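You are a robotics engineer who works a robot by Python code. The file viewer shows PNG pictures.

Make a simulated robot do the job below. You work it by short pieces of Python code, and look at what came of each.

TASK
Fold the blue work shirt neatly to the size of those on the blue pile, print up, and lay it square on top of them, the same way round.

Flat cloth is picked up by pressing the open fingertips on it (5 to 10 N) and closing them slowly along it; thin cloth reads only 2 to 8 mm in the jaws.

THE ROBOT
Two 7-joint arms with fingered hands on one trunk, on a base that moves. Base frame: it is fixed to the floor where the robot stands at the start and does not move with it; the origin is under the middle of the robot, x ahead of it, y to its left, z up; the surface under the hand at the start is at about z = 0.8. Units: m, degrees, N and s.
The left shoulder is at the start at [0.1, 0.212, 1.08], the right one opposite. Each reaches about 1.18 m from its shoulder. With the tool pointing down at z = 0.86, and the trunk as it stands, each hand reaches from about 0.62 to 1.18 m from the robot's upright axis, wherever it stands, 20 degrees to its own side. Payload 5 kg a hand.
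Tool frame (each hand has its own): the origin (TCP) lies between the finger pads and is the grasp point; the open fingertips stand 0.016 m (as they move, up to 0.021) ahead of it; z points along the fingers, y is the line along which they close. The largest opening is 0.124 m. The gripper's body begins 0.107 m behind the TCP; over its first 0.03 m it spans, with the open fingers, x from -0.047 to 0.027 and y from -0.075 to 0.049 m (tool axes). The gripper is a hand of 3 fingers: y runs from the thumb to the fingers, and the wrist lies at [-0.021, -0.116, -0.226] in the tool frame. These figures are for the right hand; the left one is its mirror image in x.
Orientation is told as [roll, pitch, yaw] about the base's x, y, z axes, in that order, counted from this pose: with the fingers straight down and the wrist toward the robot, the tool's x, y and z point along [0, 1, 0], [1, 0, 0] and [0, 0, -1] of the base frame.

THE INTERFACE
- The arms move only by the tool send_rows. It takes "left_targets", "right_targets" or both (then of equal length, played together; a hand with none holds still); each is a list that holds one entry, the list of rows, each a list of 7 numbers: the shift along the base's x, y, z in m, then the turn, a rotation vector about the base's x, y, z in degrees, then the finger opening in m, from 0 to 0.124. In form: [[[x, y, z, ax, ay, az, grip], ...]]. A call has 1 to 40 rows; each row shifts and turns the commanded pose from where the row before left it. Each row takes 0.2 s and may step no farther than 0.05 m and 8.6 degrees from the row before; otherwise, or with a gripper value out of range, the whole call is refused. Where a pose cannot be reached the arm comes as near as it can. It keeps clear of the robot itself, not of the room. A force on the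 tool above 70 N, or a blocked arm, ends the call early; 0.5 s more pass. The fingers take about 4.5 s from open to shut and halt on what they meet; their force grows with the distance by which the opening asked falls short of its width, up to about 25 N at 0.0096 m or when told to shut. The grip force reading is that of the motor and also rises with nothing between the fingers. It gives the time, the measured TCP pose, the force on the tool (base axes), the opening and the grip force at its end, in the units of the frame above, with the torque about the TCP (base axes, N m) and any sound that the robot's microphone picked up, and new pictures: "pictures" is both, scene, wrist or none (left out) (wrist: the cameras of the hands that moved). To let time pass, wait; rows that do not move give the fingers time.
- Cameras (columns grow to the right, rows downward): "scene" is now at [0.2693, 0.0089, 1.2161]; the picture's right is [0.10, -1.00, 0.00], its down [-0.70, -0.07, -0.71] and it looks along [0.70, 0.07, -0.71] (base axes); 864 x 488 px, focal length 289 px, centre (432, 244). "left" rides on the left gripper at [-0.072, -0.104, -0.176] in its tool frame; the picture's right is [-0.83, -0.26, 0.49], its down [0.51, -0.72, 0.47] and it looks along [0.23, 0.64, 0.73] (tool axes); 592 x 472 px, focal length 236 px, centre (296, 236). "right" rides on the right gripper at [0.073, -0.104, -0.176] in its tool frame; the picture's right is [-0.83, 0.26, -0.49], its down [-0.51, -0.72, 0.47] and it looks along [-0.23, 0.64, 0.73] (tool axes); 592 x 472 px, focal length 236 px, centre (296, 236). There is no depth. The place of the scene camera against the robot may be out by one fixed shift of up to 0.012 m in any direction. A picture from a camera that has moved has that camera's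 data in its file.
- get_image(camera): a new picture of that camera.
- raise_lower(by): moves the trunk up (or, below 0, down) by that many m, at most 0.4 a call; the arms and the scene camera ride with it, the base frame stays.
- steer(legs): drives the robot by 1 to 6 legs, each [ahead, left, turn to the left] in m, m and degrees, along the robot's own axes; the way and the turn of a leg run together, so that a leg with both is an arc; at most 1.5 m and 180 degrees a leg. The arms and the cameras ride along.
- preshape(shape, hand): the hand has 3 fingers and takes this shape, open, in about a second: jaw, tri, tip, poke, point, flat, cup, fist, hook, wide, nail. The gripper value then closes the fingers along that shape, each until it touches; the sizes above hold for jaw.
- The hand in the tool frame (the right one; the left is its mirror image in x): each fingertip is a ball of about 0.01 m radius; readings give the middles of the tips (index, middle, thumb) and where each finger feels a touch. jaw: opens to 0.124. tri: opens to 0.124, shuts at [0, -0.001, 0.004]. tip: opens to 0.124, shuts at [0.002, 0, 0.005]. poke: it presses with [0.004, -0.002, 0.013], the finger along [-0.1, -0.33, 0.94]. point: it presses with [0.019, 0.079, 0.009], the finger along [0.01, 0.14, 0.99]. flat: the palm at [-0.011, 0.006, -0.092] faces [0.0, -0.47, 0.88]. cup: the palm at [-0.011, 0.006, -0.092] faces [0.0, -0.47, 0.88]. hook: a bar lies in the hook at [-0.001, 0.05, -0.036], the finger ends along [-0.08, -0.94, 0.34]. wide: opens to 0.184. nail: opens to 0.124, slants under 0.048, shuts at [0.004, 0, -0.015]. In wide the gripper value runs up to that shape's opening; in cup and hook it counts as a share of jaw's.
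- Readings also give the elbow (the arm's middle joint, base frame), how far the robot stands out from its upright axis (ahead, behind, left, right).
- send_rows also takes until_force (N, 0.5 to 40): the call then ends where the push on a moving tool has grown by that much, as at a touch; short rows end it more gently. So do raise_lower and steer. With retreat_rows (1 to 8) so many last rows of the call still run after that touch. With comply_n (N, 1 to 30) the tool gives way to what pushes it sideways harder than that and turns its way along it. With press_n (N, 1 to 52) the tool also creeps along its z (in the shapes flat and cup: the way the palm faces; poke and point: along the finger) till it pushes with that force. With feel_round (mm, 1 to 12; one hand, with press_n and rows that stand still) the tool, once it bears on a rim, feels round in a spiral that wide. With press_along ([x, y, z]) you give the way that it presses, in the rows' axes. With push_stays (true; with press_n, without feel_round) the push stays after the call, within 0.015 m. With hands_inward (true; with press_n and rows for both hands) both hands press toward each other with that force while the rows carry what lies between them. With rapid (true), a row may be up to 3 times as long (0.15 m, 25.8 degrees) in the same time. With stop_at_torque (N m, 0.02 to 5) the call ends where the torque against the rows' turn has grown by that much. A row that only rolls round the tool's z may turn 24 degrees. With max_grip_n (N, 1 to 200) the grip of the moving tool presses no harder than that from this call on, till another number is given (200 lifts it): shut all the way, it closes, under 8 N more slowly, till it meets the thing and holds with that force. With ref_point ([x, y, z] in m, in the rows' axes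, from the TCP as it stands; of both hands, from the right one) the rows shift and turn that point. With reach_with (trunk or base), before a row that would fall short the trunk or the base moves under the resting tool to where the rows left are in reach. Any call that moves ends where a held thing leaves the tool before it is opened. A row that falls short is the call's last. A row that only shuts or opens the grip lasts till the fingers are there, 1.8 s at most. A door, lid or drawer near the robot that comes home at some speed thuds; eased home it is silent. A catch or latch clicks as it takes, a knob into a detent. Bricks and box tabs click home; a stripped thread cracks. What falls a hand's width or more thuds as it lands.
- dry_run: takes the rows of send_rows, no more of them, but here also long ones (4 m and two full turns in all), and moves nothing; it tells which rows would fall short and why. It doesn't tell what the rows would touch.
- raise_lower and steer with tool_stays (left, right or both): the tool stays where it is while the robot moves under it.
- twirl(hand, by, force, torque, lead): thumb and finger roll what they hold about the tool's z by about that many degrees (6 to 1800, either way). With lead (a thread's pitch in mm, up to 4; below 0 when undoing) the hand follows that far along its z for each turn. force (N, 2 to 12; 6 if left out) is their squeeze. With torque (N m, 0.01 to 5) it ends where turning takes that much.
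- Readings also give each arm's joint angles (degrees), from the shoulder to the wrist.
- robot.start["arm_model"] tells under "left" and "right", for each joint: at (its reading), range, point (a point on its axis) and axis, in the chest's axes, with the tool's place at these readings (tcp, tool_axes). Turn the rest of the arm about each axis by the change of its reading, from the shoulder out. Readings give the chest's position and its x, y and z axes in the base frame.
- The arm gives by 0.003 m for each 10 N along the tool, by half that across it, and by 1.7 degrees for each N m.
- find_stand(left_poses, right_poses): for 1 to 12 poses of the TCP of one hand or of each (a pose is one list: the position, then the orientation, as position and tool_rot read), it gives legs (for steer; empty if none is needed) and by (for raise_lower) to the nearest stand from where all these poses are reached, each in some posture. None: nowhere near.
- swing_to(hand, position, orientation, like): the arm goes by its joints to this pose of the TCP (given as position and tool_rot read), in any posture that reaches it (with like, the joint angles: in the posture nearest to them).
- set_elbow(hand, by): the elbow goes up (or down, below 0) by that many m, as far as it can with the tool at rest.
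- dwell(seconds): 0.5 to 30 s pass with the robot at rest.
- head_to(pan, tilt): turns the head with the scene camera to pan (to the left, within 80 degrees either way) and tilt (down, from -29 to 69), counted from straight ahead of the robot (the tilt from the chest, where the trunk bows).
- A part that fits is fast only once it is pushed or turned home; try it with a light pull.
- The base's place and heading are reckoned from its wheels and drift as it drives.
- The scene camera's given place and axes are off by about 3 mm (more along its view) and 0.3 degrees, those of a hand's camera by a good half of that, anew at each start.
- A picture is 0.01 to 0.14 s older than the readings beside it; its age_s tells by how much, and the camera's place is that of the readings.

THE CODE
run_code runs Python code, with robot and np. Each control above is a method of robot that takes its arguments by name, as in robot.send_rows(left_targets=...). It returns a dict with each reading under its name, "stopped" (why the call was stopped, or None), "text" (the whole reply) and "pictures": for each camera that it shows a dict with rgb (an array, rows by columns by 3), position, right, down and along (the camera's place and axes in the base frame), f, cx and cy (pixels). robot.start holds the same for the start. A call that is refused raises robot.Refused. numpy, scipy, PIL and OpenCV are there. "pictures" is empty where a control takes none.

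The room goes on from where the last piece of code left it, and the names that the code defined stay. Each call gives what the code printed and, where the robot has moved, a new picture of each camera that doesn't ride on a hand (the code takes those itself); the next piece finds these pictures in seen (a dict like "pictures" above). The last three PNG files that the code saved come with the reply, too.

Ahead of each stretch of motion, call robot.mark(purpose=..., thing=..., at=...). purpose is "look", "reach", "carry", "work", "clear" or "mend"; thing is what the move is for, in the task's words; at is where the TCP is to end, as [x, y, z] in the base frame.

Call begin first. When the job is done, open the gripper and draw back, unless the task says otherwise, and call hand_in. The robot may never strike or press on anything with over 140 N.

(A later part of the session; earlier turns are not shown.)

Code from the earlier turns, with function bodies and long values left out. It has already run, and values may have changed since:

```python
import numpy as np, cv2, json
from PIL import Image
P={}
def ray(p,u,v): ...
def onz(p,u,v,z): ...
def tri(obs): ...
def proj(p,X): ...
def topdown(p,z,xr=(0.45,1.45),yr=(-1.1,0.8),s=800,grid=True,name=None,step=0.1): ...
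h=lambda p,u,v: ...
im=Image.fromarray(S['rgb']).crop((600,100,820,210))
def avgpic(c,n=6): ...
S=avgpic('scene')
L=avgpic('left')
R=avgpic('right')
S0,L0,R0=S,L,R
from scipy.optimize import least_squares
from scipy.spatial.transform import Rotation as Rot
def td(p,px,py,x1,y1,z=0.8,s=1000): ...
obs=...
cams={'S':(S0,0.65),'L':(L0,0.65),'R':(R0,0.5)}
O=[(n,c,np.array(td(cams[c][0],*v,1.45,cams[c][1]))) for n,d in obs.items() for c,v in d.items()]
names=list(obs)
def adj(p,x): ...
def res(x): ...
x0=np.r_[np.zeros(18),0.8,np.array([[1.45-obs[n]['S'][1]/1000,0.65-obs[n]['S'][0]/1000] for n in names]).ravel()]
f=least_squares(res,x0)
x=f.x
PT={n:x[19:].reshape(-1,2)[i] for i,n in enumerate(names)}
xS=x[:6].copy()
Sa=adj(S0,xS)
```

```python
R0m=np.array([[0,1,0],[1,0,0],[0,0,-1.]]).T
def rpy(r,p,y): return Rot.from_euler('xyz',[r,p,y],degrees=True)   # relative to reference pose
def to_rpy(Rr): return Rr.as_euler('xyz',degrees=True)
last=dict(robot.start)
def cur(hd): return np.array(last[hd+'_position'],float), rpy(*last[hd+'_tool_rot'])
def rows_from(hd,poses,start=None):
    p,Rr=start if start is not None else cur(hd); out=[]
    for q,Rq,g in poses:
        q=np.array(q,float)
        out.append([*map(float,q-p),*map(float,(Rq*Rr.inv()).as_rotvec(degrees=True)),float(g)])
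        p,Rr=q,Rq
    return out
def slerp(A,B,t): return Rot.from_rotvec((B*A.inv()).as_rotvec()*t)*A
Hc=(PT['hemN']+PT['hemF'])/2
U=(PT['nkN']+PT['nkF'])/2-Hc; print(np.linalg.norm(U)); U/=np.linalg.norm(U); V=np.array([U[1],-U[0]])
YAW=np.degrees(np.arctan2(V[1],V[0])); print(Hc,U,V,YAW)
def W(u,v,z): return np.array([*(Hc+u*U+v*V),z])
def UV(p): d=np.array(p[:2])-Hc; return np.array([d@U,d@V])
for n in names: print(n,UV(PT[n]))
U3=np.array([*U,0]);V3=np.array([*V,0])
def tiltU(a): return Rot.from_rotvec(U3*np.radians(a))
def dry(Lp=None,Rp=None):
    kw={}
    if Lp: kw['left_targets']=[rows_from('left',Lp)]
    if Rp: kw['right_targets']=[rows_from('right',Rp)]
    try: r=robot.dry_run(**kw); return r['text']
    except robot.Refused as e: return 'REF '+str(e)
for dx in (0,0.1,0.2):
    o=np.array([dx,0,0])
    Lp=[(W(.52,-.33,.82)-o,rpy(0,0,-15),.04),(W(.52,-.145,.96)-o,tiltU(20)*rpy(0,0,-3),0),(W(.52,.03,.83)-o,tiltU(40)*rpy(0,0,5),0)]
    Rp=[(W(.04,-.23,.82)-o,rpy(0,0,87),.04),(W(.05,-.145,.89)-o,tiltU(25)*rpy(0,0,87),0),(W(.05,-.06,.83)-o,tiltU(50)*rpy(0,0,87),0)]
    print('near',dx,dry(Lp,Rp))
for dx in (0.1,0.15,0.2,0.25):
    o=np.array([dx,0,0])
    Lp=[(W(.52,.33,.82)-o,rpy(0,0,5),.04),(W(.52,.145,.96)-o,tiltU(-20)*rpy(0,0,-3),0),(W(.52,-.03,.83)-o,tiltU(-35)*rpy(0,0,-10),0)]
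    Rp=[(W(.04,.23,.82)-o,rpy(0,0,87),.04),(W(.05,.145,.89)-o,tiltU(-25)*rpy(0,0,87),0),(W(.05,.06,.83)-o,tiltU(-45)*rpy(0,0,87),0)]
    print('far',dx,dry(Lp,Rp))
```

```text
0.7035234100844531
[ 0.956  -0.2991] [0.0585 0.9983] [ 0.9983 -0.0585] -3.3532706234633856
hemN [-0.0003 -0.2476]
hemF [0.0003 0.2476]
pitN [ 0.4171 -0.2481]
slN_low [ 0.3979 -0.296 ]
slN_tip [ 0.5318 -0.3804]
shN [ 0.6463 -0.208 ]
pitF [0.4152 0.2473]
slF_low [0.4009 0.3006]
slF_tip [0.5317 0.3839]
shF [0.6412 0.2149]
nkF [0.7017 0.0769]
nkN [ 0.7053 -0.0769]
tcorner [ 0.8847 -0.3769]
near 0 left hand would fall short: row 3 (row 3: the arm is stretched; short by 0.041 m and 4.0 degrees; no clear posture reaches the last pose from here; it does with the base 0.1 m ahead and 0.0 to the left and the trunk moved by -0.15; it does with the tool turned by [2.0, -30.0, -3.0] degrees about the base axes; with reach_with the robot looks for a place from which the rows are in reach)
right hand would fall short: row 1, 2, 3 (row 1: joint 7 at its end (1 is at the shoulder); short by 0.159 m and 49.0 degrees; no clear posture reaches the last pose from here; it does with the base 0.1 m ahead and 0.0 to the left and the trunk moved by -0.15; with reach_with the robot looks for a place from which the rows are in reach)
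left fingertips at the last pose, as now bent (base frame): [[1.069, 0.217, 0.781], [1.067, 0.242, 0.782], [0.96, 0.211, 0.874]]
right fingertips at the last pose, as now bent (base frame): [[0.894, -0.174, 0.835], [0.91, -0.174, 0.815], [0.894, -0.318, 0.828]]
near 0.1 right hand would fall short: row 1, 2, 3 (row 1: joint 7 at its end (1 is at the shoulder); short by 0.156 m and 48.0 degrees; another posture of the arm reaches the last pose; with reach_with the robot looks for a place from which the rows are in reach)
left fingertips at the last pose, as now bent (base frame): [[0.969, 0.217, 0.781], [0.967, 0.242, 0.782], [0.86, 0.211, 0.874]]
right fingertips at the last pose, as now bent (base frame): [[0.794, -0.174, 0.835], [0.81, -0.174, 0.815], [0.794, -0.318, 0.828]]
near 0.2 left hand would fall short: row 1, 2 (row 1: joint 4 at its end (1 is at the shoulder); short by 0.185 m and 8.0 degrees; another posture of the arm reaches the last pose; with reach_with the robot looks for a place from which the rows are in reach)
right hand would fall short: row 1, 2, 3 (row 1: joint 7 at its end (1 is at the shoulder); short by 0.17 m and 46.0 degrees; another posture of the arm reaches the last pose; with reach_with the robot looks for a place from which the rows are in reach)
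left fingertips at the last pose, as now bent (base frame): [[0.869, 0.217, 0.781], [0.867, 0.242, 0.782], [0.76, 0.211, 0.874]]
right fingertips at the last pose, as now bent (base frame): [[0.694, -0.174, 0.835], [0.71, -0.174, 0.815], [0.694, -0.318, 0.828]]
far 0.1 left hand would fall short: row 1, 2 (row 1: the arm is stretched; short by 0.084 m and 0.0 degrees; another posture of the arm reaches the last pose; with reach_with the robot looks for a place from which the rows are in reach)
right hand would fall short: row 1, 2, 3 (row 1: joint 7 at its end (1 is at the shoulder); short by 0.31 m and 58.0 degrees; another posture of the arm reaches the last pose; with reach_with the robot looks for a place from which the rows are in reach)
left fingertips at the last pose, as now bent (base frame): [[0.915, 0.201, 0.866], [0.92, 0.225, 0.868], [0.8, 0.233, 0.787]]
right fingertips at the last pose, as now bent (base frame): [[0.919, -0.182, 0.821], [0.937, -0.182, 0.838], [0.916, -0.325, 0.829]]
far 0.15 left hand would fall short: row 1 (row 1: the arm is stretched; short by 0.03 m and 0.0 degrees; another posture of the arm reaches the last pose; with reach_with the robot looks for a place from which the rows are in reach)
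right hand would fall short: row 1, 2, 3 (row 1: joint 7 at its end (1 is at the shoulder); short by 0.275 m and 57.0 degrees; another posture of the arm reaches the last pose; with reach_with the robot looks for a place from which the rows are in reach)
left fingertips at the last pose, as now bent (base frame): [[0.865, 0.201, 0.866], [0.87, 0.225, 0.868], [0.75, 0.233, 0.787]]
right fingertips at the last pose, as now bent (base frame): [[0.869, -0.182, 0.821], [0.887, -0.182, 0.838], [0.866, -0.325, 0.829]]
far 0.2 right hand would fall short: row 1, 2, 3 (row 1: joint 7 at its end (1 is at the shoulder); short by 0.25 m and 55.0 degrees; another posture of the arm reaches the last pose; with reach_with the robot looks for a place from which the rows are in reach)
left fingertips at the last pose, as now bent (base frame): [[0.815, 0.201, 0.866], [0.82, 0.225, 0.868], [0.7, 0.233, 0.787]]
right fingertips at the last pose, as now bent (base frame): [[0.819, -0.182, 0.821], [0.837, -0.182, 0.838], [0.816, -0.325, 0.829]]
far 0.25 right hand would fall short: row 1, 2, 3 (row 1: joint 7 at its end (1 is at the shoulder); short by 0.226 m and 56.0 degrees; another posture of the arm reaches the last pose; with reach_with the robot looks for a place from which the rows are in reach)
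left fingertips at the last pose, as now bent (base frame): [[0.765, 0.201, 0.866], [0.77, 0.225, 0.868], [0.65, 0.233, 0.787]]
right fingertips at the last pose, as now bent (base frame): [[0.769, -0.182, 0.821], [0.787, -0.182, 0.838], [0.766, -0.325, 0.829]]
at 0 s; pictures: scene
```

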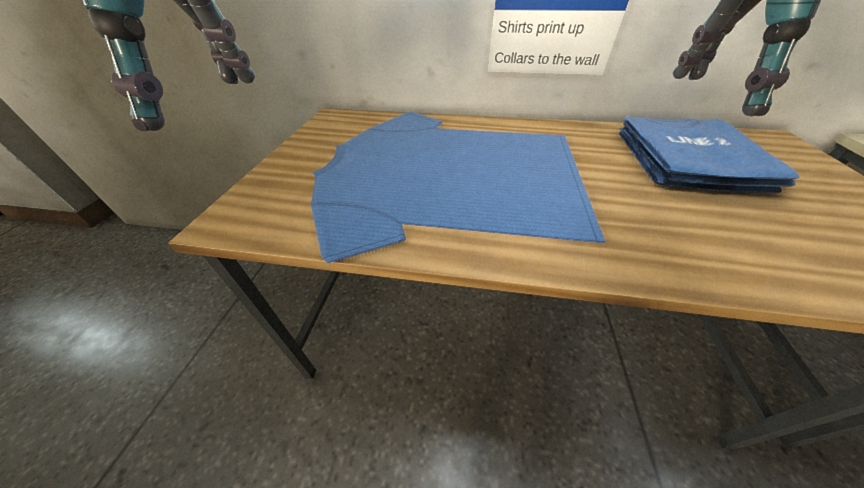

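```python
import re,time
def ok(hd,poses):
    t=dry(**{('Lp' if hd=='left' else 'Rp'):poses})
    return ('fall short' not in t and 'REF' not in t), t
t0=time.time()
def scan(hd,p,yaws=range(-120,121,15),pitch=0):
    out=[]
    for y in yaws:
        o,t=ok(hd,[(p,rpy(0,pitch,y),.04)])
        if o: out.append(y)
    return out
print(ok('right',[(W(.04,-.2,.82),rpy(0,0,0),.04)])[1])
for p in [(0.75,-0.26),(0.65,-0.26),(0.9,-0.26),(1.0,-0.28),(0.75,0.1),(0.7,-0.1)]:
    print('right',p,scan('right',[*p,.82]),time.time()-t0)
for p in [(0.66,0.24),(0.58,0.24),(0.9,0.26),(1.1,0.2),(0.9,0.1),(0.9,-0.1)]:
    print('left',p,scan('left',[*p,.82]))
```

```text
every row is in reach
right fingertips at the last pose, as now bent (base frame): [[0.83, -0.238, 0.816], [0.831, -0.263, 0.815], [0.687, -0.247, 0.818]]
right (0.75, -0.26) [-120, -105, -90, -75, -60, -45, -30, -15, 0, 15, 30] 1.6522789001464844
right (0.65, -0.26) [-120, -105, -90, -75, -60, -45, -30, -15, 0, 15, 30] 2.974065065383911
right (0.9, -0.26) [-120, -105, -90, -75, -60, -45, -30, -15, 0, 15, 30] 4.35251784324646
right (1.0, -0.28) [-105, -90, -75, -60, -45, -30, -15, 0, 15] 6.34583044052124
right (0.75, 0.1) [-120, -105, -90, -75, -60, -45, -30, -15, 0, 15, 30, 45, 60] 7.788559198379517
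right (0.7, -0.1) [-120, -105, -90, -75, -60, -45, -30, -15, 0, 15, 30, 45] 9.011926412582397
left (0.66, 0.24) [-120, -105, -90, -75, -60, -45, -30, -15, 0, 15, 30, 45, 60, 75, 90, 105]
left (0.58, 0.24) [-120, -105, -90, -75, -60, -45, -30, -15, 0, 15, 30, 45, 60, 75, 90]
left (0.9, 0.26) [-120, -105, -90, -75, -60, -45, -30, -15, 0, 15, 30, 45, 60, 75, 90, 105, 120]
left (1.1, 0.2) [-30, -15, 0, 15, 30, 45]
left (0.9, 0.1) [-120, -105, -90, -75, -60, -45, -30, -15, 0, 15, 30, 45, 60, 75, 90, 105, 120]
left (0.9, -0.1) [-120, -105, -90, -75, -60, -45, -30, -15, 0, 15, 30, 45, 60, 75, 90, 105]
at 0 s; pictures: scene
```

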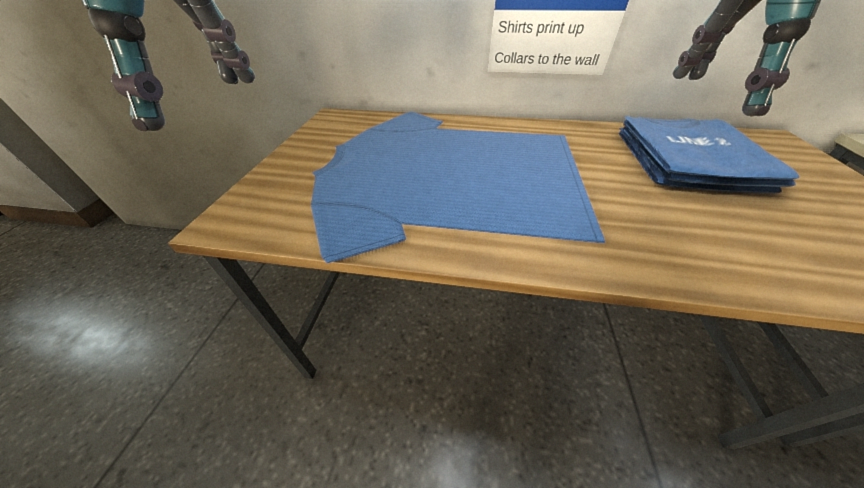

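```python
for dx in (0,0.08):
  o=np.array([dx,0,0])
  for a in (15,25,35,50):
    Lp=[(W(.52,-.33,.82)-o,rpy(0,0,-15),.04),(W(.52,-.145,.96)-o,tiltU(a/2)*rpy(0,0,-3),0),(W(.52,.03,.83)-o,tiltU(a)*rpy(0,0,5),0)]
    Rp=[(W(.04,-.23,.82)-o,rpy(0,0,-93),.04),(W(.05,-.145,.89)-o,tiltU(a/2)*rpy(0,0,-93),0),(W(.05,-.06,.83)-o,tiltU(a)*rpy(0,0,-93),0)]
    print('near',dx,a,[l[:150] for l in dry(Lp,Rp).split('\n') if 'fingertips' not in l])
for dx in (0.2,0.25):
  o=np.array([dx,0,0])
  for a in (30,45):
    Lp=[(W(.52,.33,.82)-o,rpy(0,0,5),.04),(W(.52,.145,.96)-o,tiltU(-20)*rpy(0,0,-3),0),(W(.52,-.03,.83)-o,tiltU(-35)*rpy(0,0,-10),0)]
    Rp=[(W(.04,.23,.82)-o,rpy(0,0,-93),.04),(W(.05,.145,.89)-o,tiltU(-a/2)*rpy(0,0,-93),0),(W(.05,.06,.83)-o,tiltU(-a)*rpy(0,0,-93),0)]
    print('far',dx,a,[l[:150] for l in dry(Lp,Rp).split('\n') if 'fingertips' not in l])
```

```text
near 0 15 ['every row is in reach']
near 0 25 ['every row is in reach']
near 0 35 ['left hand would fall short: row 3 (row 3: the arm is stretched; short by 0.023 m and 2.0 degrees; the last pose is in reach with the trunk moved by -0']
near 0 50 ['left hand would fall short: row 3 (row 3: the arm is stretched; short by 0.072 m and 8.0 degrees; no clear posture reaches the last pose from here; it', 'right hand would fall short: row 3 (row 3: joint 3, 6 at its end (1 is at the shoulder); short by 0.049 m and 12.0 degrees; no clear posture reaches t']
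near 0.08 15 ['every row is in reach']
near 0.08 25 ['every row is in reach']
near 0.08 35 ['every row is in reach']
near 0.08 50 ['left hand would fall short: row 3 (row 3: the arm is stretched; short by 0.008 m and 1.0 degrees; the last pose is in reach with the trunk moved by -0', 'right hand would fall short: row 3 (row 3: joint 3, 6 at its end (1 is at the shoulder); short by 0.021 m and 5.0 degrees; another posture of the arm ']
far 0.2 30 ['every row is in reach']
far 0.2 45 ['every row is in reach']
far 0.25 30 ['every row is in reach']
far 0.25 45 ['every row is in reach']
at 0 s; pictures: scene
```

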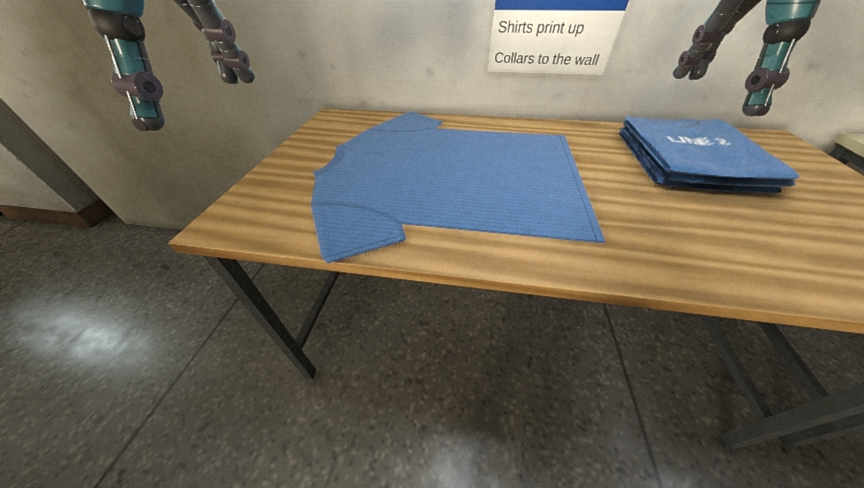

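```python
def show(r,hs=('left','right')):
    print('t',r['time_s'],'stopped',r['stopped'])
    for hd in hs:
        print(hd,r[hd+'_position'],'uv',UV(r[hd+'_position']),r[hd+'_tool_rot'],'F',r[hd+'_ft_force'],'open',r[hd+'_opening'],'ff',r[hd+'_finger_force'],'tips',r[hd+'_fingertips'])
    for k in r:
        if 'touch' in k or 'sound' in k or 'short' in k: print(k,r[k])
def send(Lp=None,Rp=None,Lr=None,Rr=None,quiet=False,**kw):
    global last
    if Lp: Lr=rows_from('left',Lp)
    if Rp: Rr=rows_from('right',Rp)
    if Lr: kw['left_targets']=[Lr]
    if Rr: kw['right_targets']=[Rr]
    r=robot.send_rows(**kw); last.update(r)
    if not quiet: show(r,[hd for hd,x in(('left',Lr),('right',Rr)) if x])
    return r
def ease(n,k=0.6):
    t=np.arange(1,n+1)/n
    return (1-k)*t+k*(3*t*t-2*t**3)
def bez(pts,t):
    pts=[np.array(p,float) for p in pts]
    while len(pts)>1: pts=[a+(b-a)*t for a,b in zip(pts[:-1],pts[1:])]
    return pts[0]
def glide(hd,p1,R1,g1,n,via=(),g0=None,rot_end=0.9):
    p0,Ra=cur(hd); g0=last[hd+'_opening'] if g0 is None else g0
    return [(bez([p0,*via,p1],t),slerp(Ra,R1,min(1,t/rot_end)),g1) for t in ease(n)]
def sv(p,name,k=2,crop=None):
    im=Image.fromarray(p['rgb'])
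    if crop: im=im.crop(crop)
    im.resize((int(im.width*k),int(im.height*k)),Image.BICUBIC).save(name)
gl=W(.521,-.330,.845); gr=W(.039,-.226,.845)
Lp=glide('left',gl,rpy(0,0,-15.5),.04,18,via=[gl+[0,0,.1]])
Rp=glide('right',gr,rpy(0,0,YAW-90),.04,18,via=[gr+[0,0,.1]])
print(dry(Lp,Rp))
robot.mark(purpose='reach',thing='near sleeve and near hem corner of the blue work shirt',at=list(map(float,W(.521,-.330,.82))))
r=send(Lp,Rp,pictures='both')
print(r['text'])
sv(r['pictures']['left'],'l.png');sv(r['pictures']['right'],'r.png')
```

```text
every row is in reach
left fingertips at the last pose, as now bent (base frame): [[0.723, 0.213, 0.841], [0.731, 0.236, 0.84], [0.588, 0.259, 0.843]]
right fingertips at the last pose, as now bent (base frame): [[0.738, -0.318, 0.841], [0.713, -0.318, 0.84], [0.737, -0.175, 0.843]]
t 4.1 stopped None
left [0.6569, 0.2402, 0.8442] uv [ 0.5208 -0.3302] [0.1, 0.3, -15.3] F [0.0, 0.0, -0.1] open 0.0413 ff 0.1 tips [[-0.0081, 0.0295, 0.0046], [0.0157, 0.0291, 0.0048], [0.0008, -0.0312, 0.0033]]
right [0.7326, -0.2467, 0.845] uv [ 0.0392 -0.2261] [0.1, 0.1, -93.3] F [0.1, 0.0, 0.2] open 0.0389 ff 0.1 tips [[0.0075, 0.0301, 0.0057], [-0.0154, 0.0292, 0.005], [-0.001, -0.0305, 0.0049]]
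time_s: 4.1
left_position: [0.6569, 0.2402, 0.8442]
left_tool_rot: [0.1, 0.3, -15.3]
left_ft_force: [0.0, 0.0, -0.1]
left_ft_torque: [0.0, 0.0, 0.0]
left_opening: 0.0413
left_finger_force: 0.1
left_shape: jaw
left_fingertips: [[-0.0081, 0.0295, 0.0046], [0.0157, 0.0291, 0.0048], [0.0008, -0.0312, 0.0033]]
left_joint angles: [113.0, 70.0, -76.0, 129.5, 60.9, -67.9, 47.9]
left_elbow: [0.2928, 0.649, 1.0419]
right_position: [0.7326, -0.2467, 0.845]
right_tool_rot: [0.1, 0.1, -93.3]
right_ft_force: [0.1, 0.0, 0.2]
right_ft_torque: [0.01, 0.02, 0.0]
right_opening: 0.0389
right_finger_force: 0.1
right_shape: jaw
right_fingertips: [[0.0075, 0.0301, 0.0057], [-0.0154, 0.0292, 0.005], [-0.001, -0.0305, 0.0049]]
right_joint angles: [143.6, 39.1, -113.6, 104.2, -95.9, 108.1, -26.0]
right_elbow: [0.48, -0.488, 1.1808]
left joints allow a turn about the tool's z of: [220.0, -120.0]
right joints allow a turn about the tool's z of: [220.0, -130.0]
trunk travel left (down, up): [-0.268, 0.295]
robot x, y, heading: [-0.0036, -0.0037, 0.2]
stands out: [0.83, 0.3, 0.73, 0.58]
chest position: [0.0843, -0.0, 1.0914]
chest axes: [[0.804, 0.0, -0.5947], [0.0, 1.0, 0.0], [0.5947, 0.0, 0.804]]
head pan, tilt: [5.7, 44.9]
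at 4 s; pictures: scene, l.png, r.png
```

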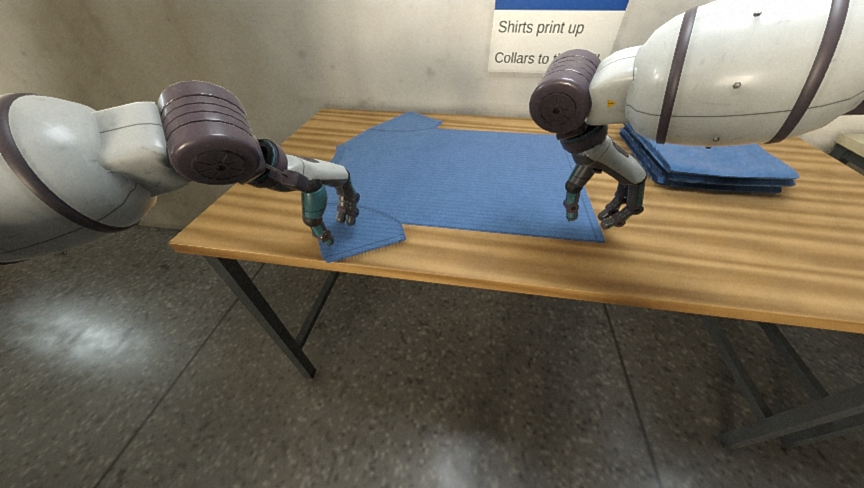

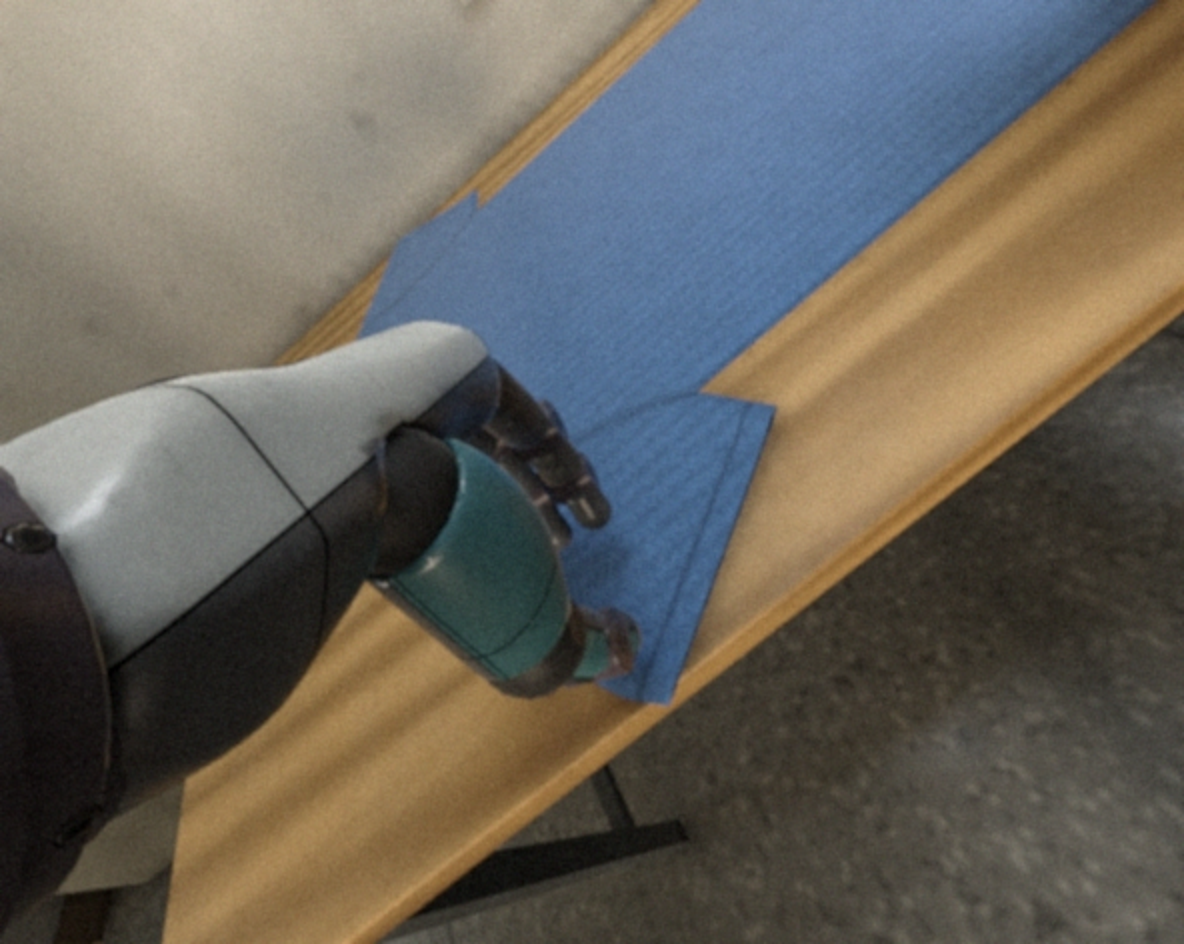

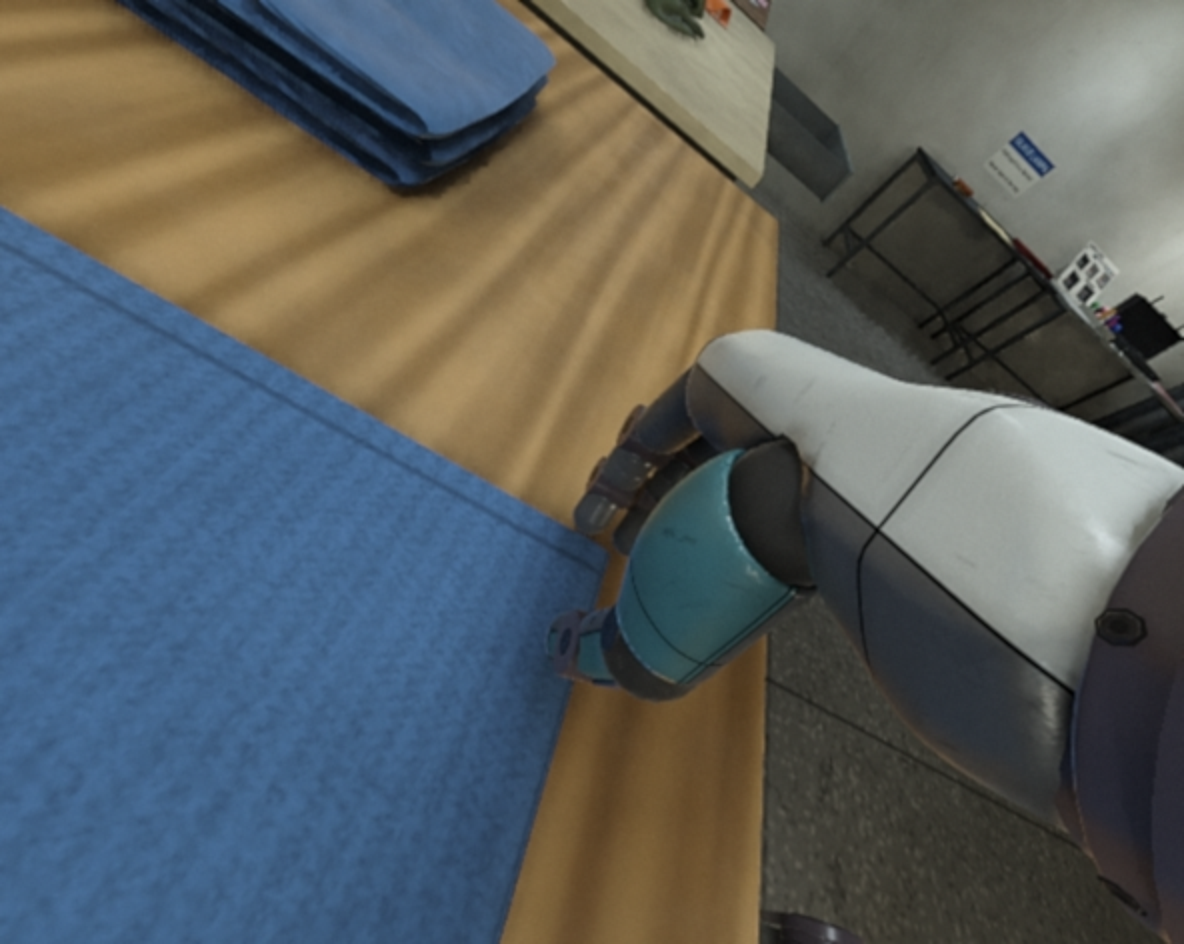

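```python
L1,R1=r['pictures']['left'],r['pictures']['right']
for z in (0.8,0.803):
    print(z,'tip',UV(onz(L1,669/2,704/2,z)),'low',UV(onz(L1,776/2,407/2,z)),'pit',UV(onz(L1,699/2,391/2,z)),'hemN',UV(onz(R1,608/2,551/2,z)))
print(tri([h(L1,669,704),h(L0,781,626)]),tri([h(L1,776,407),h(L0,873,492)]),tri([h(R1,608,551),h(R0,407,661)]))
ims=[]
for z in (0.835,0.845,0.855):
    a=topdown(R1,z,xr=(0.85,1.15),yr=(-0.85,-0.4),s=1100,step=0.05)
    b=topdown(Sa,z,xr=(0.85,1.15),yr=(-0.85,-0.4),s=1100,step=0.05)
    c=topdown(R0,z,xr=(0.85,1.15),yr=(-0.85,-0.4),s=1100,step=0.05)
    ims.append(np.hstack([a,b,c]))
Image.fromarray(np.vstack(ims)).save('cmp.png')
```

```text
0.8 tip [ 0.5333 -0.3817] low [ 0.3983 -0.2962] pit [ 0.4182 -0.2512] hemN [-0.0033 -0.2494]
0.803 tip [ 0.5325 -0.3826] low [ 0.3993 -0.2982] pit [ 0.4189 -0.2539] hemN [-0.0014 -0.2481]
(array([0.6098, 0.2586, 0.7884]), [0.0001, 0.0001]) (array([0.6819, 0.1176, 0.8033]), [0.0006, 0.0006]) (array([ 0.7085, -0.2854,  0.8035]), [0.0001, 0.0001])
at 4 s; pictures: cmp.png
```

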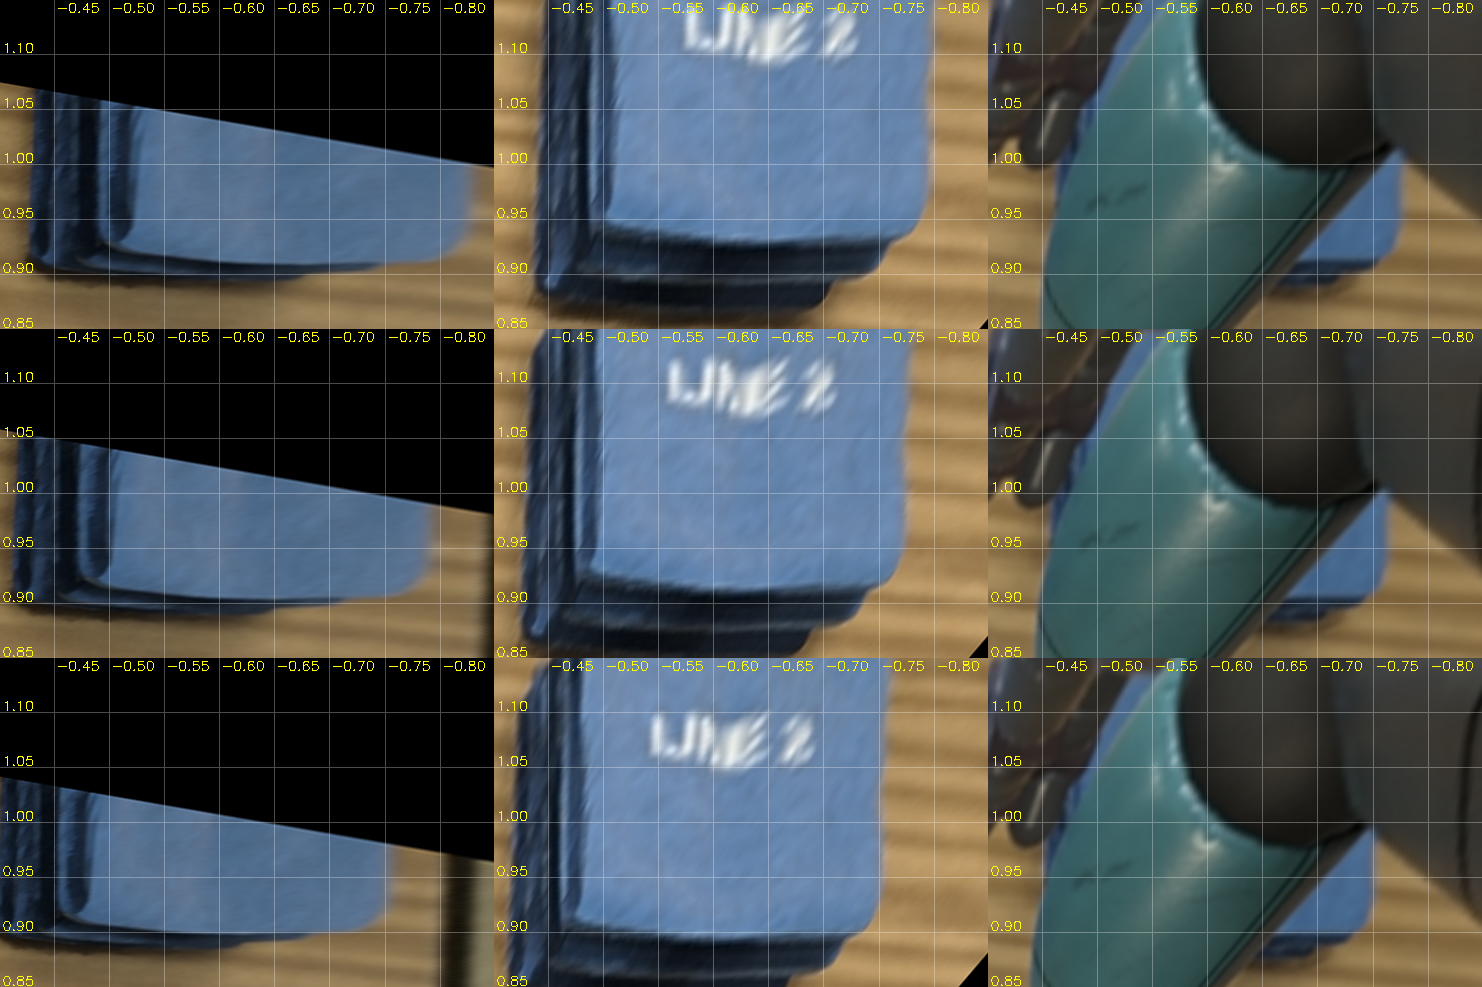

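```python
r=send(Lr=[[0,0,-.006,0,0,0,.04]]*4+[[0,0,-.003,0,0,0,.04]]*2,Rr=[[0,0,-.006,0,0,0,.04]]*4+[[0,0,-.003,0,0,0,.04]]*2,until_force=3)
r=send(Lr=[[0,0,0,0,0,0,.04]]*4,Rr=[[0,0,0,0,0,0,.04]]*4,press_n=7,pictures='both')
print(r['text'])
sv(r['pictures']['left'],'l.png',3,(200,150,450,400));sv(r['pictures']['right'],'r.png',3,(150,150,400,400))
```

```text
t 5.8 stopped None
left [0.657, 0.2399, 0.8149] uv [ 0.5205 -0.33  ] [0.1, 0.3, -15.3] F [-0.1, 0.4, 0.9] open 0.0413 ff 0.0 tips [[-0.0081, 0.0295, 0.0046], [0.0157, 0.0291, 0.0048], [0.0008, -0.0312, 0.0033]]
right [0.7332, -0.2471, 0.8157] uv [ 0.0388 -0.2255] [0.1, 0.1, -93.3] F [0.1, 0.1, 0.8] open 0.0393 ff 0.0 tips [[0.0075, 0.0301, 0.0057], [-0.0154, 0.0292, 0.005], [-0.001, -0.0305, 0.0049]]
t 7.1 stopped None
left [0.6565, 0.2397, 0.8147] uv [ 0.5203 -0.3305] [0.1, 0.0, -15.3] F [-0.2, -0.2, 7.5] open 0.0373 ff 0.0 tips [[-0.0087, 0.0295, 0.0049], [0.0162, 0.0282, 0.0058], [0.0003, -0.0317, 0.0044]]
right [0.7327, -0.2472, 0.8148] uv [ 0.0387 -0.226 ] [0.3, 0.1, -93.3] F [-0.1, -0.2, 7.2] open 0.0399 ff 0.2 tips [[0.0089, 0.0295, 0.0054], [-0.0161, 0.0293, 0.0045], [-0.0007, -0.0311, 0.0041]]
time_s: 7.1
left_position: [0.6565, 0.2397, 0.8147]
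left_tool_rot: [0.1, 0.0, -15.3]
left_ft_force: [-0.2, -0.2, 7.5]
left_mean force: [0.37, 0.53, 5.87]
left_ft_torque: [0.02, 0.05, -0.02]
left_opening: 0.0373
left_finger_force: 0.0
left_shape: jaw
left_fingertips: [[-0.0087, 0.0295, 0.0049], [0.0162, 0.0282, 0.0058], [0.0003, -0.0317, 0.0044]]
left_joint angles: [110.0, 70.0, -77.1, 129.3, 57.0, -65.5, 48.9]
left_elbow: [0.2921, 0.649, 1.032]
right_position: [0.7327, -0.2472, 0.8148]
right_tool_rot: [0.3, 0.1, -93.3]
right_ft_force: [-0.1, -0.2, 7.2]
right_mean force: [0.64, -0.28, 5.37]
right_ft_torque: [-0.09, -0.06, -0.04]
right_opening: 0.0399
right_finger_force: 0.2
right_shape: jaw
right_fingertips: [[0.0089, 0.0295, 0.0054], [-0.0161, 0.0293, 0.0045], [-0.0007, -0.0311, 0.0041]]
right_joint angles: [144.1, 37.6, -118.4, 103.9, -95.7, 103.7, -24.6]
right_elbow: [0.4851, -0.4791, 1.184]
left joints allow a turn about the tool's z of: [220.0, -120.0]
right joints allow a turn about the tool's z of: [220.0, -130.0]
trunk travel left (down, up): [-0.268, 0.295]
robot x, y, heading: [-0.0036, -0.0037, 0.2]
stands out: [0.83, 0.3, 0.73, 0.57]
chest position: [0.0831, -0.0002, 1.0917]
chest axes: [[0.8047, 0.0, -0.5937], [0.0001, 1.0, 0.0001], [0.5937, -0.0001, 0.8047]]
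head pan, tilt: [5.7, 44.9]
at 7 s; pictures: scene, l.png, r.png
```

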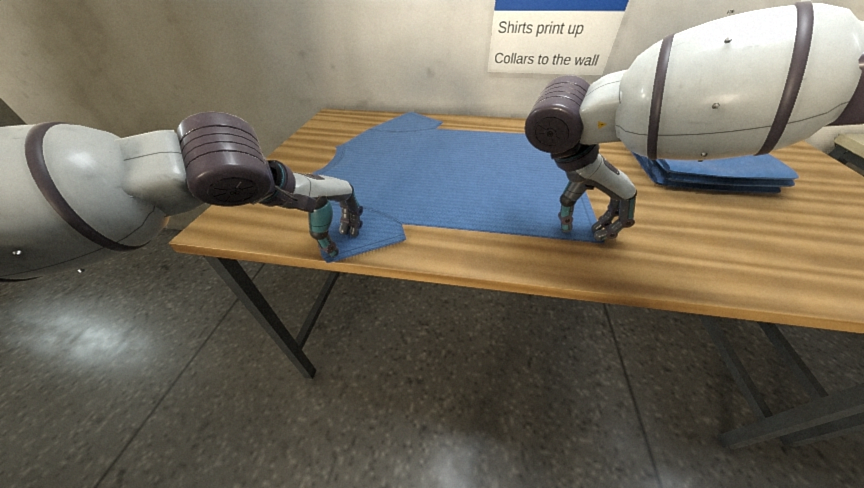

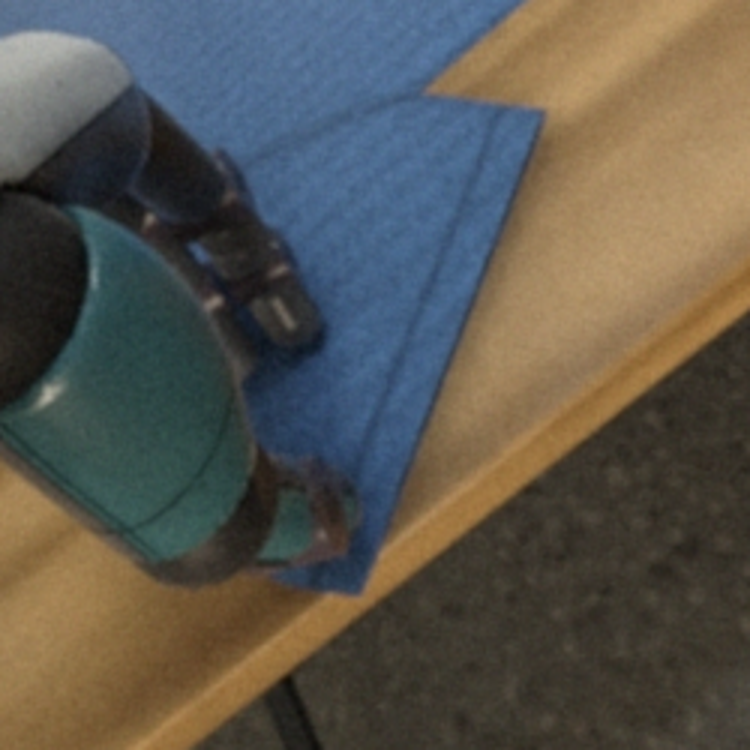

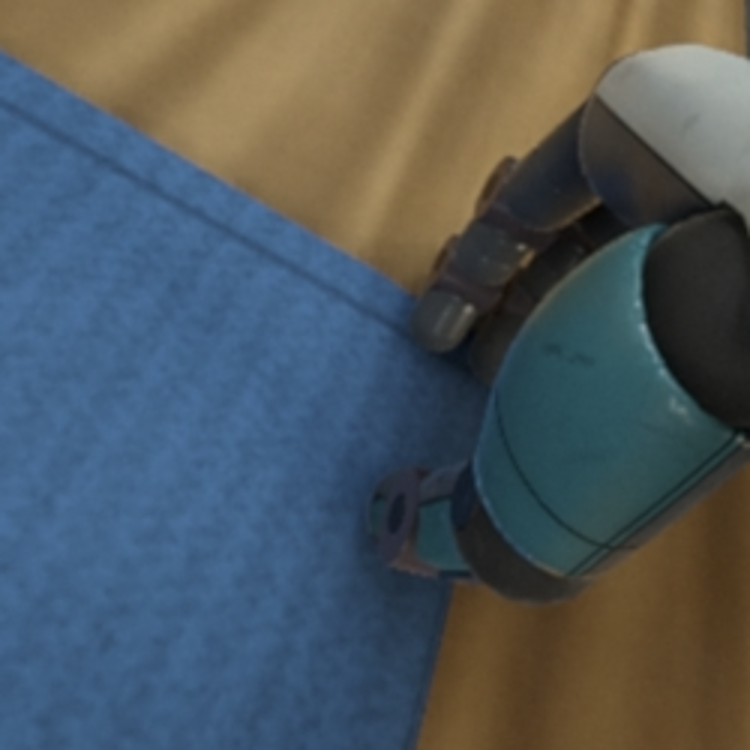

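```python
def tooly(hd): return cur(hd)[1].apply([1,0,0])
def close_rows(d,g0,n=10,hold=3):
    d=np.array(d,float); d[2]=0
    return [[*map(float,d/n),0,0,0,float(max(0,g0*(1-(i+1)/n)))] for i in range(n)]+[[0,0,0,0,0,0,0]]*hold
robot.mark(purpose='reach',thing='pinch the near sleeve and hem corner of the blue work shirt',at=list(map(float,cur('left')[0]+tooly('left')*.019)))
r=send(Lr=close_rows(tooly('left')*.019,.04),Rr=close_rows(-tooly('right')*.019,.04),press_n=7,pictures='both')
print(r['text'])
sv(r['pictures']['left'],'l.png',3,(200,150,450,400));sv(r['pictures']['right'],'r.png',3,(150,150,400,400))
```

```text
t 10.2 stopped None
left [0.6742, 0.2355, 0.8122] uv [ 0.5172 -0.3126] [0.1, -0.1, -15.4] F [-0.2, 1.0, 5.2] open 0.0069 ff 24.7 tips [[-0.0093, 0.0099, 0.0031], [0.0151, 0.0079, 0.0022], [-0.0009, -0.0051, 0.0014]]
right [0.7327, -0.2273, 0.814] uv [ 0.0586 -0.2271] [0.2, 0.1, -93.3] F [-1.7, -1.1, 8.6] open 0.0036 ff 25.0 tips [[0.0094, 0.009, 0.0037], [-0.0142, 0.0071, 0.0021], [-0.0004, -0.0031, 0.0001]]
time_s: 10.2
left_position: [0.6742, 0.2355, 0.8122]
left_tool_rot: [0.1, -0.1, -15.4]
left_ft_force: [-0.2, 1.0, 5.2]
left_mean force: [-1.35, 1.11, 7.62]
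left_ft_torque: [-0.12, -0.02, -0.03]
left_opening: 0.0069
left_finger_force: 24.7
left_shape: jaw
left_fingertips: [[-0.0093, 0.0099, 0.0031], [0.0151, 0.0079, 0.0022], [-0.0009, -0.0051, 0.0014]]
left_joint angles: [109.7, 68.0, -76.8, 126.9, 56.9, -65.4, 48.2]
left_elbow: [0.3052, 0.642, 1.027]
right_position: [0.7327, -0.2273, 0.814]
right_tool_rot: [0.2, 0.1, -93.3]
right_ft_force: [-1.7, -1.1, 8.6]
right_mean force: [-0.01, -1.47, 7.89]
right_ft_torque: [0.0, -0.05, 0.02]
right_opening: 0.0036
right_finger_force: 25.0
right_shape: jaw
right_fingertips: [[0.0094, 0.009, 0.0037], [-0.0142, 0.0071, 0.0021], [-0.0004, -0.0031, 0.0001]]
right_joint angles: [143.3, 35.7, -117.5, 103.3, -94.9, 104.2, -23.4]
right_elbow: [0.495, -0.465, 1.1821]
left joints allow a turn about the tool's z of: [210.0, -120.0]
right joints allow a turn about the tool's z of: [220.0, -130.0]
trunk travel left (down, up): [-0.268, 0.295]
robot x, y, heading: [-0.0036, -0.0037, 0.2]
stands out: [0.83, 0.3, 0.72, 0.56]
chest position: [0.0828, -0.0, 1.0917]
chest axes: [[0.8049, -0.0001, -0.5934], [0.0, 1.0, -0.0001], [0.5934, 0.0, 0.8049]]
head pan, tilt: [5.7, 44.9]
at 10 s; pictures: scene, l.png, r.png
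```

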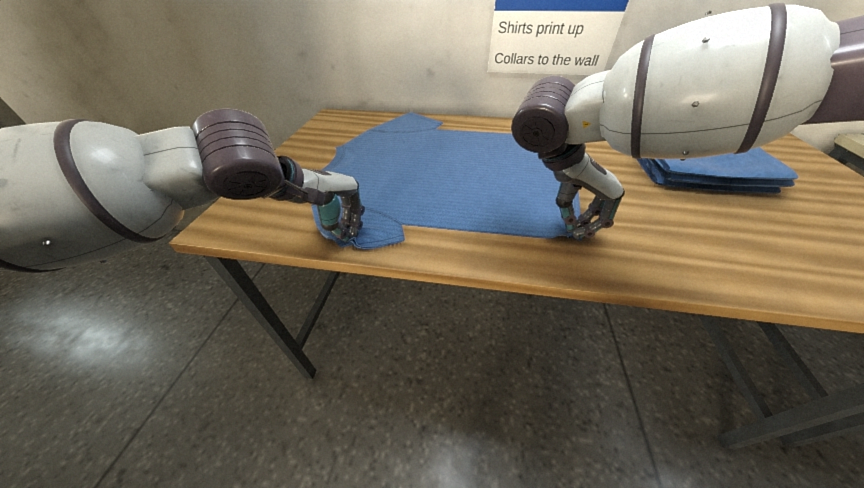

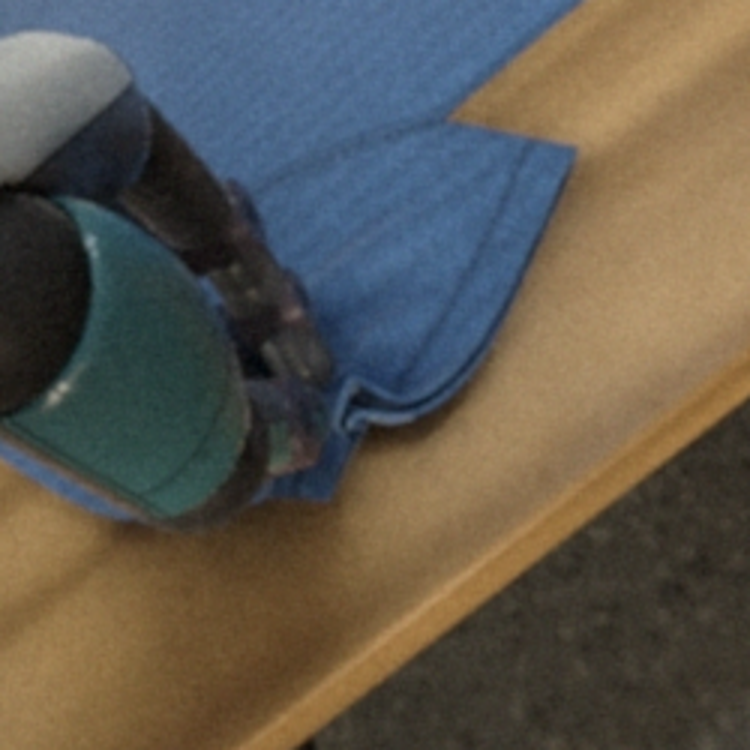

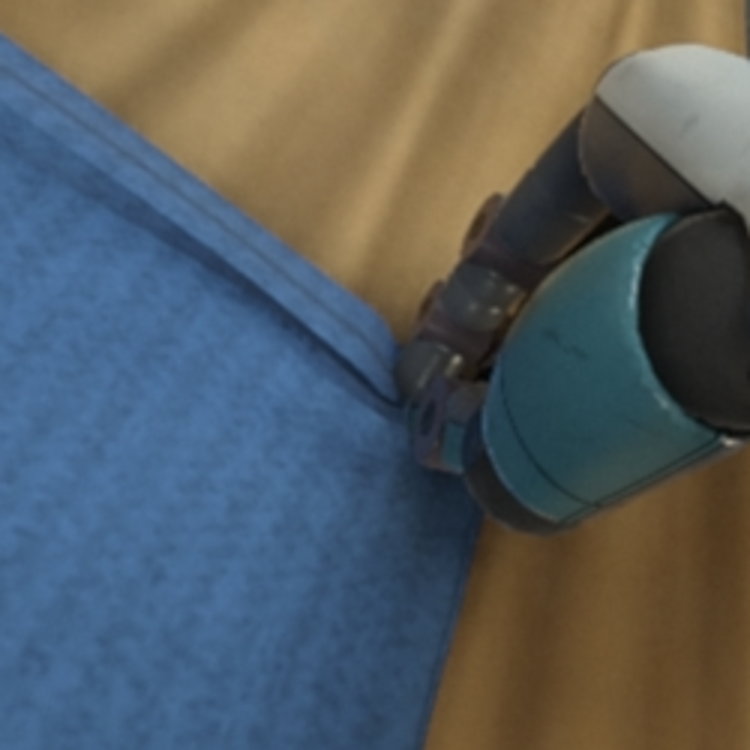

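```python
def arc(uv0,z0,uv1,z1,hgt,Ra,Rb,ths,g=0):
    out=[]
    for th in ths:
        s=(1-np.cos(th))/2; t=th/np.pi
        uv=np.array(uv0)+(np.array(uv1)-np.array(uv0))*s
        out.append((W(*uv,z0+(z1-z0)*t+hgt*np.sin(th)),slerp(Ra,Rb,t),g))
    return out
VF=0.147
pl,Rl=cur('left');pr,Rr_=cur('right')
ul,ur=UV(pl),UV(pr)
ths=np.pi*ease(24,0.7)
AL=arc(ul,.8135,(ul[0]+.002,-2*VF-ul[1]),.830,.135,Rl,tiltU(25)*rpy(0,0,5),ths)
AR=arc(ur,.8145,(ur[0]-.004,-2*VF-ur[1]),.830,.064,Rr_,tiltU(35)*rpy(0,0,YAW-90),ths)
print(dry(AL,AR))
robot.mark(purpose='work',thing='fold the near side of the blue work shirt inward',at=list(map(float,AL[-1][0])))
r=send(AL[:13],AR[:13],pictures='both')
sv(r['pictures']['left'],'l.png');sv(r['pictures']['right'],'r.png');sv(r['pictures']['scene'],'s.png',3.5,(250,80,680,300))
```

```text
every row is in reach
left fingertips at the last pose, as now bent (base frame): [[1.014, 0.21, 0.819], [1.011, 0.234, 0.822], [1.001, 0.216, 0.828]]
right fingertips at the last pose, as now bent (base frame): [[0.898, -0.249, 0.817], [0.88, -0.247, 0.833], [0.894, -0.238, 0.826]]
t 12.5 stopped stopped in row 9 (right hand): the held thing left the tool; the commanded pose is now the measured one
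left [0.749, 0.2315, 0.9258] uv [ 0.5175 -0.2377] [0.2, 8.0, -9.3] F [1.0, 0.4, -0.8] open 0.0026 ff 24.9 tips [[-0.0071, 0.0104, 0.004], [0.0163, 0.0082, 0.0027], [0.0009, -0.005, 0.0009]]
right [0.7692, -0.2309, 0.8664] uv [ 0.0571 -0.1905] [-11.2, -0.1, -93.5] F [-0.4, -0.4, -1.0] open 0.0 ff 21.7 tips [[0.0114, 0.0074, 0.0052], [-0.0151, 0.0041, 0.0025], [-0.0004, -0.0005, 0.0015]]
at 13 s; pictures: scene, l.png, r.png, s.png
```

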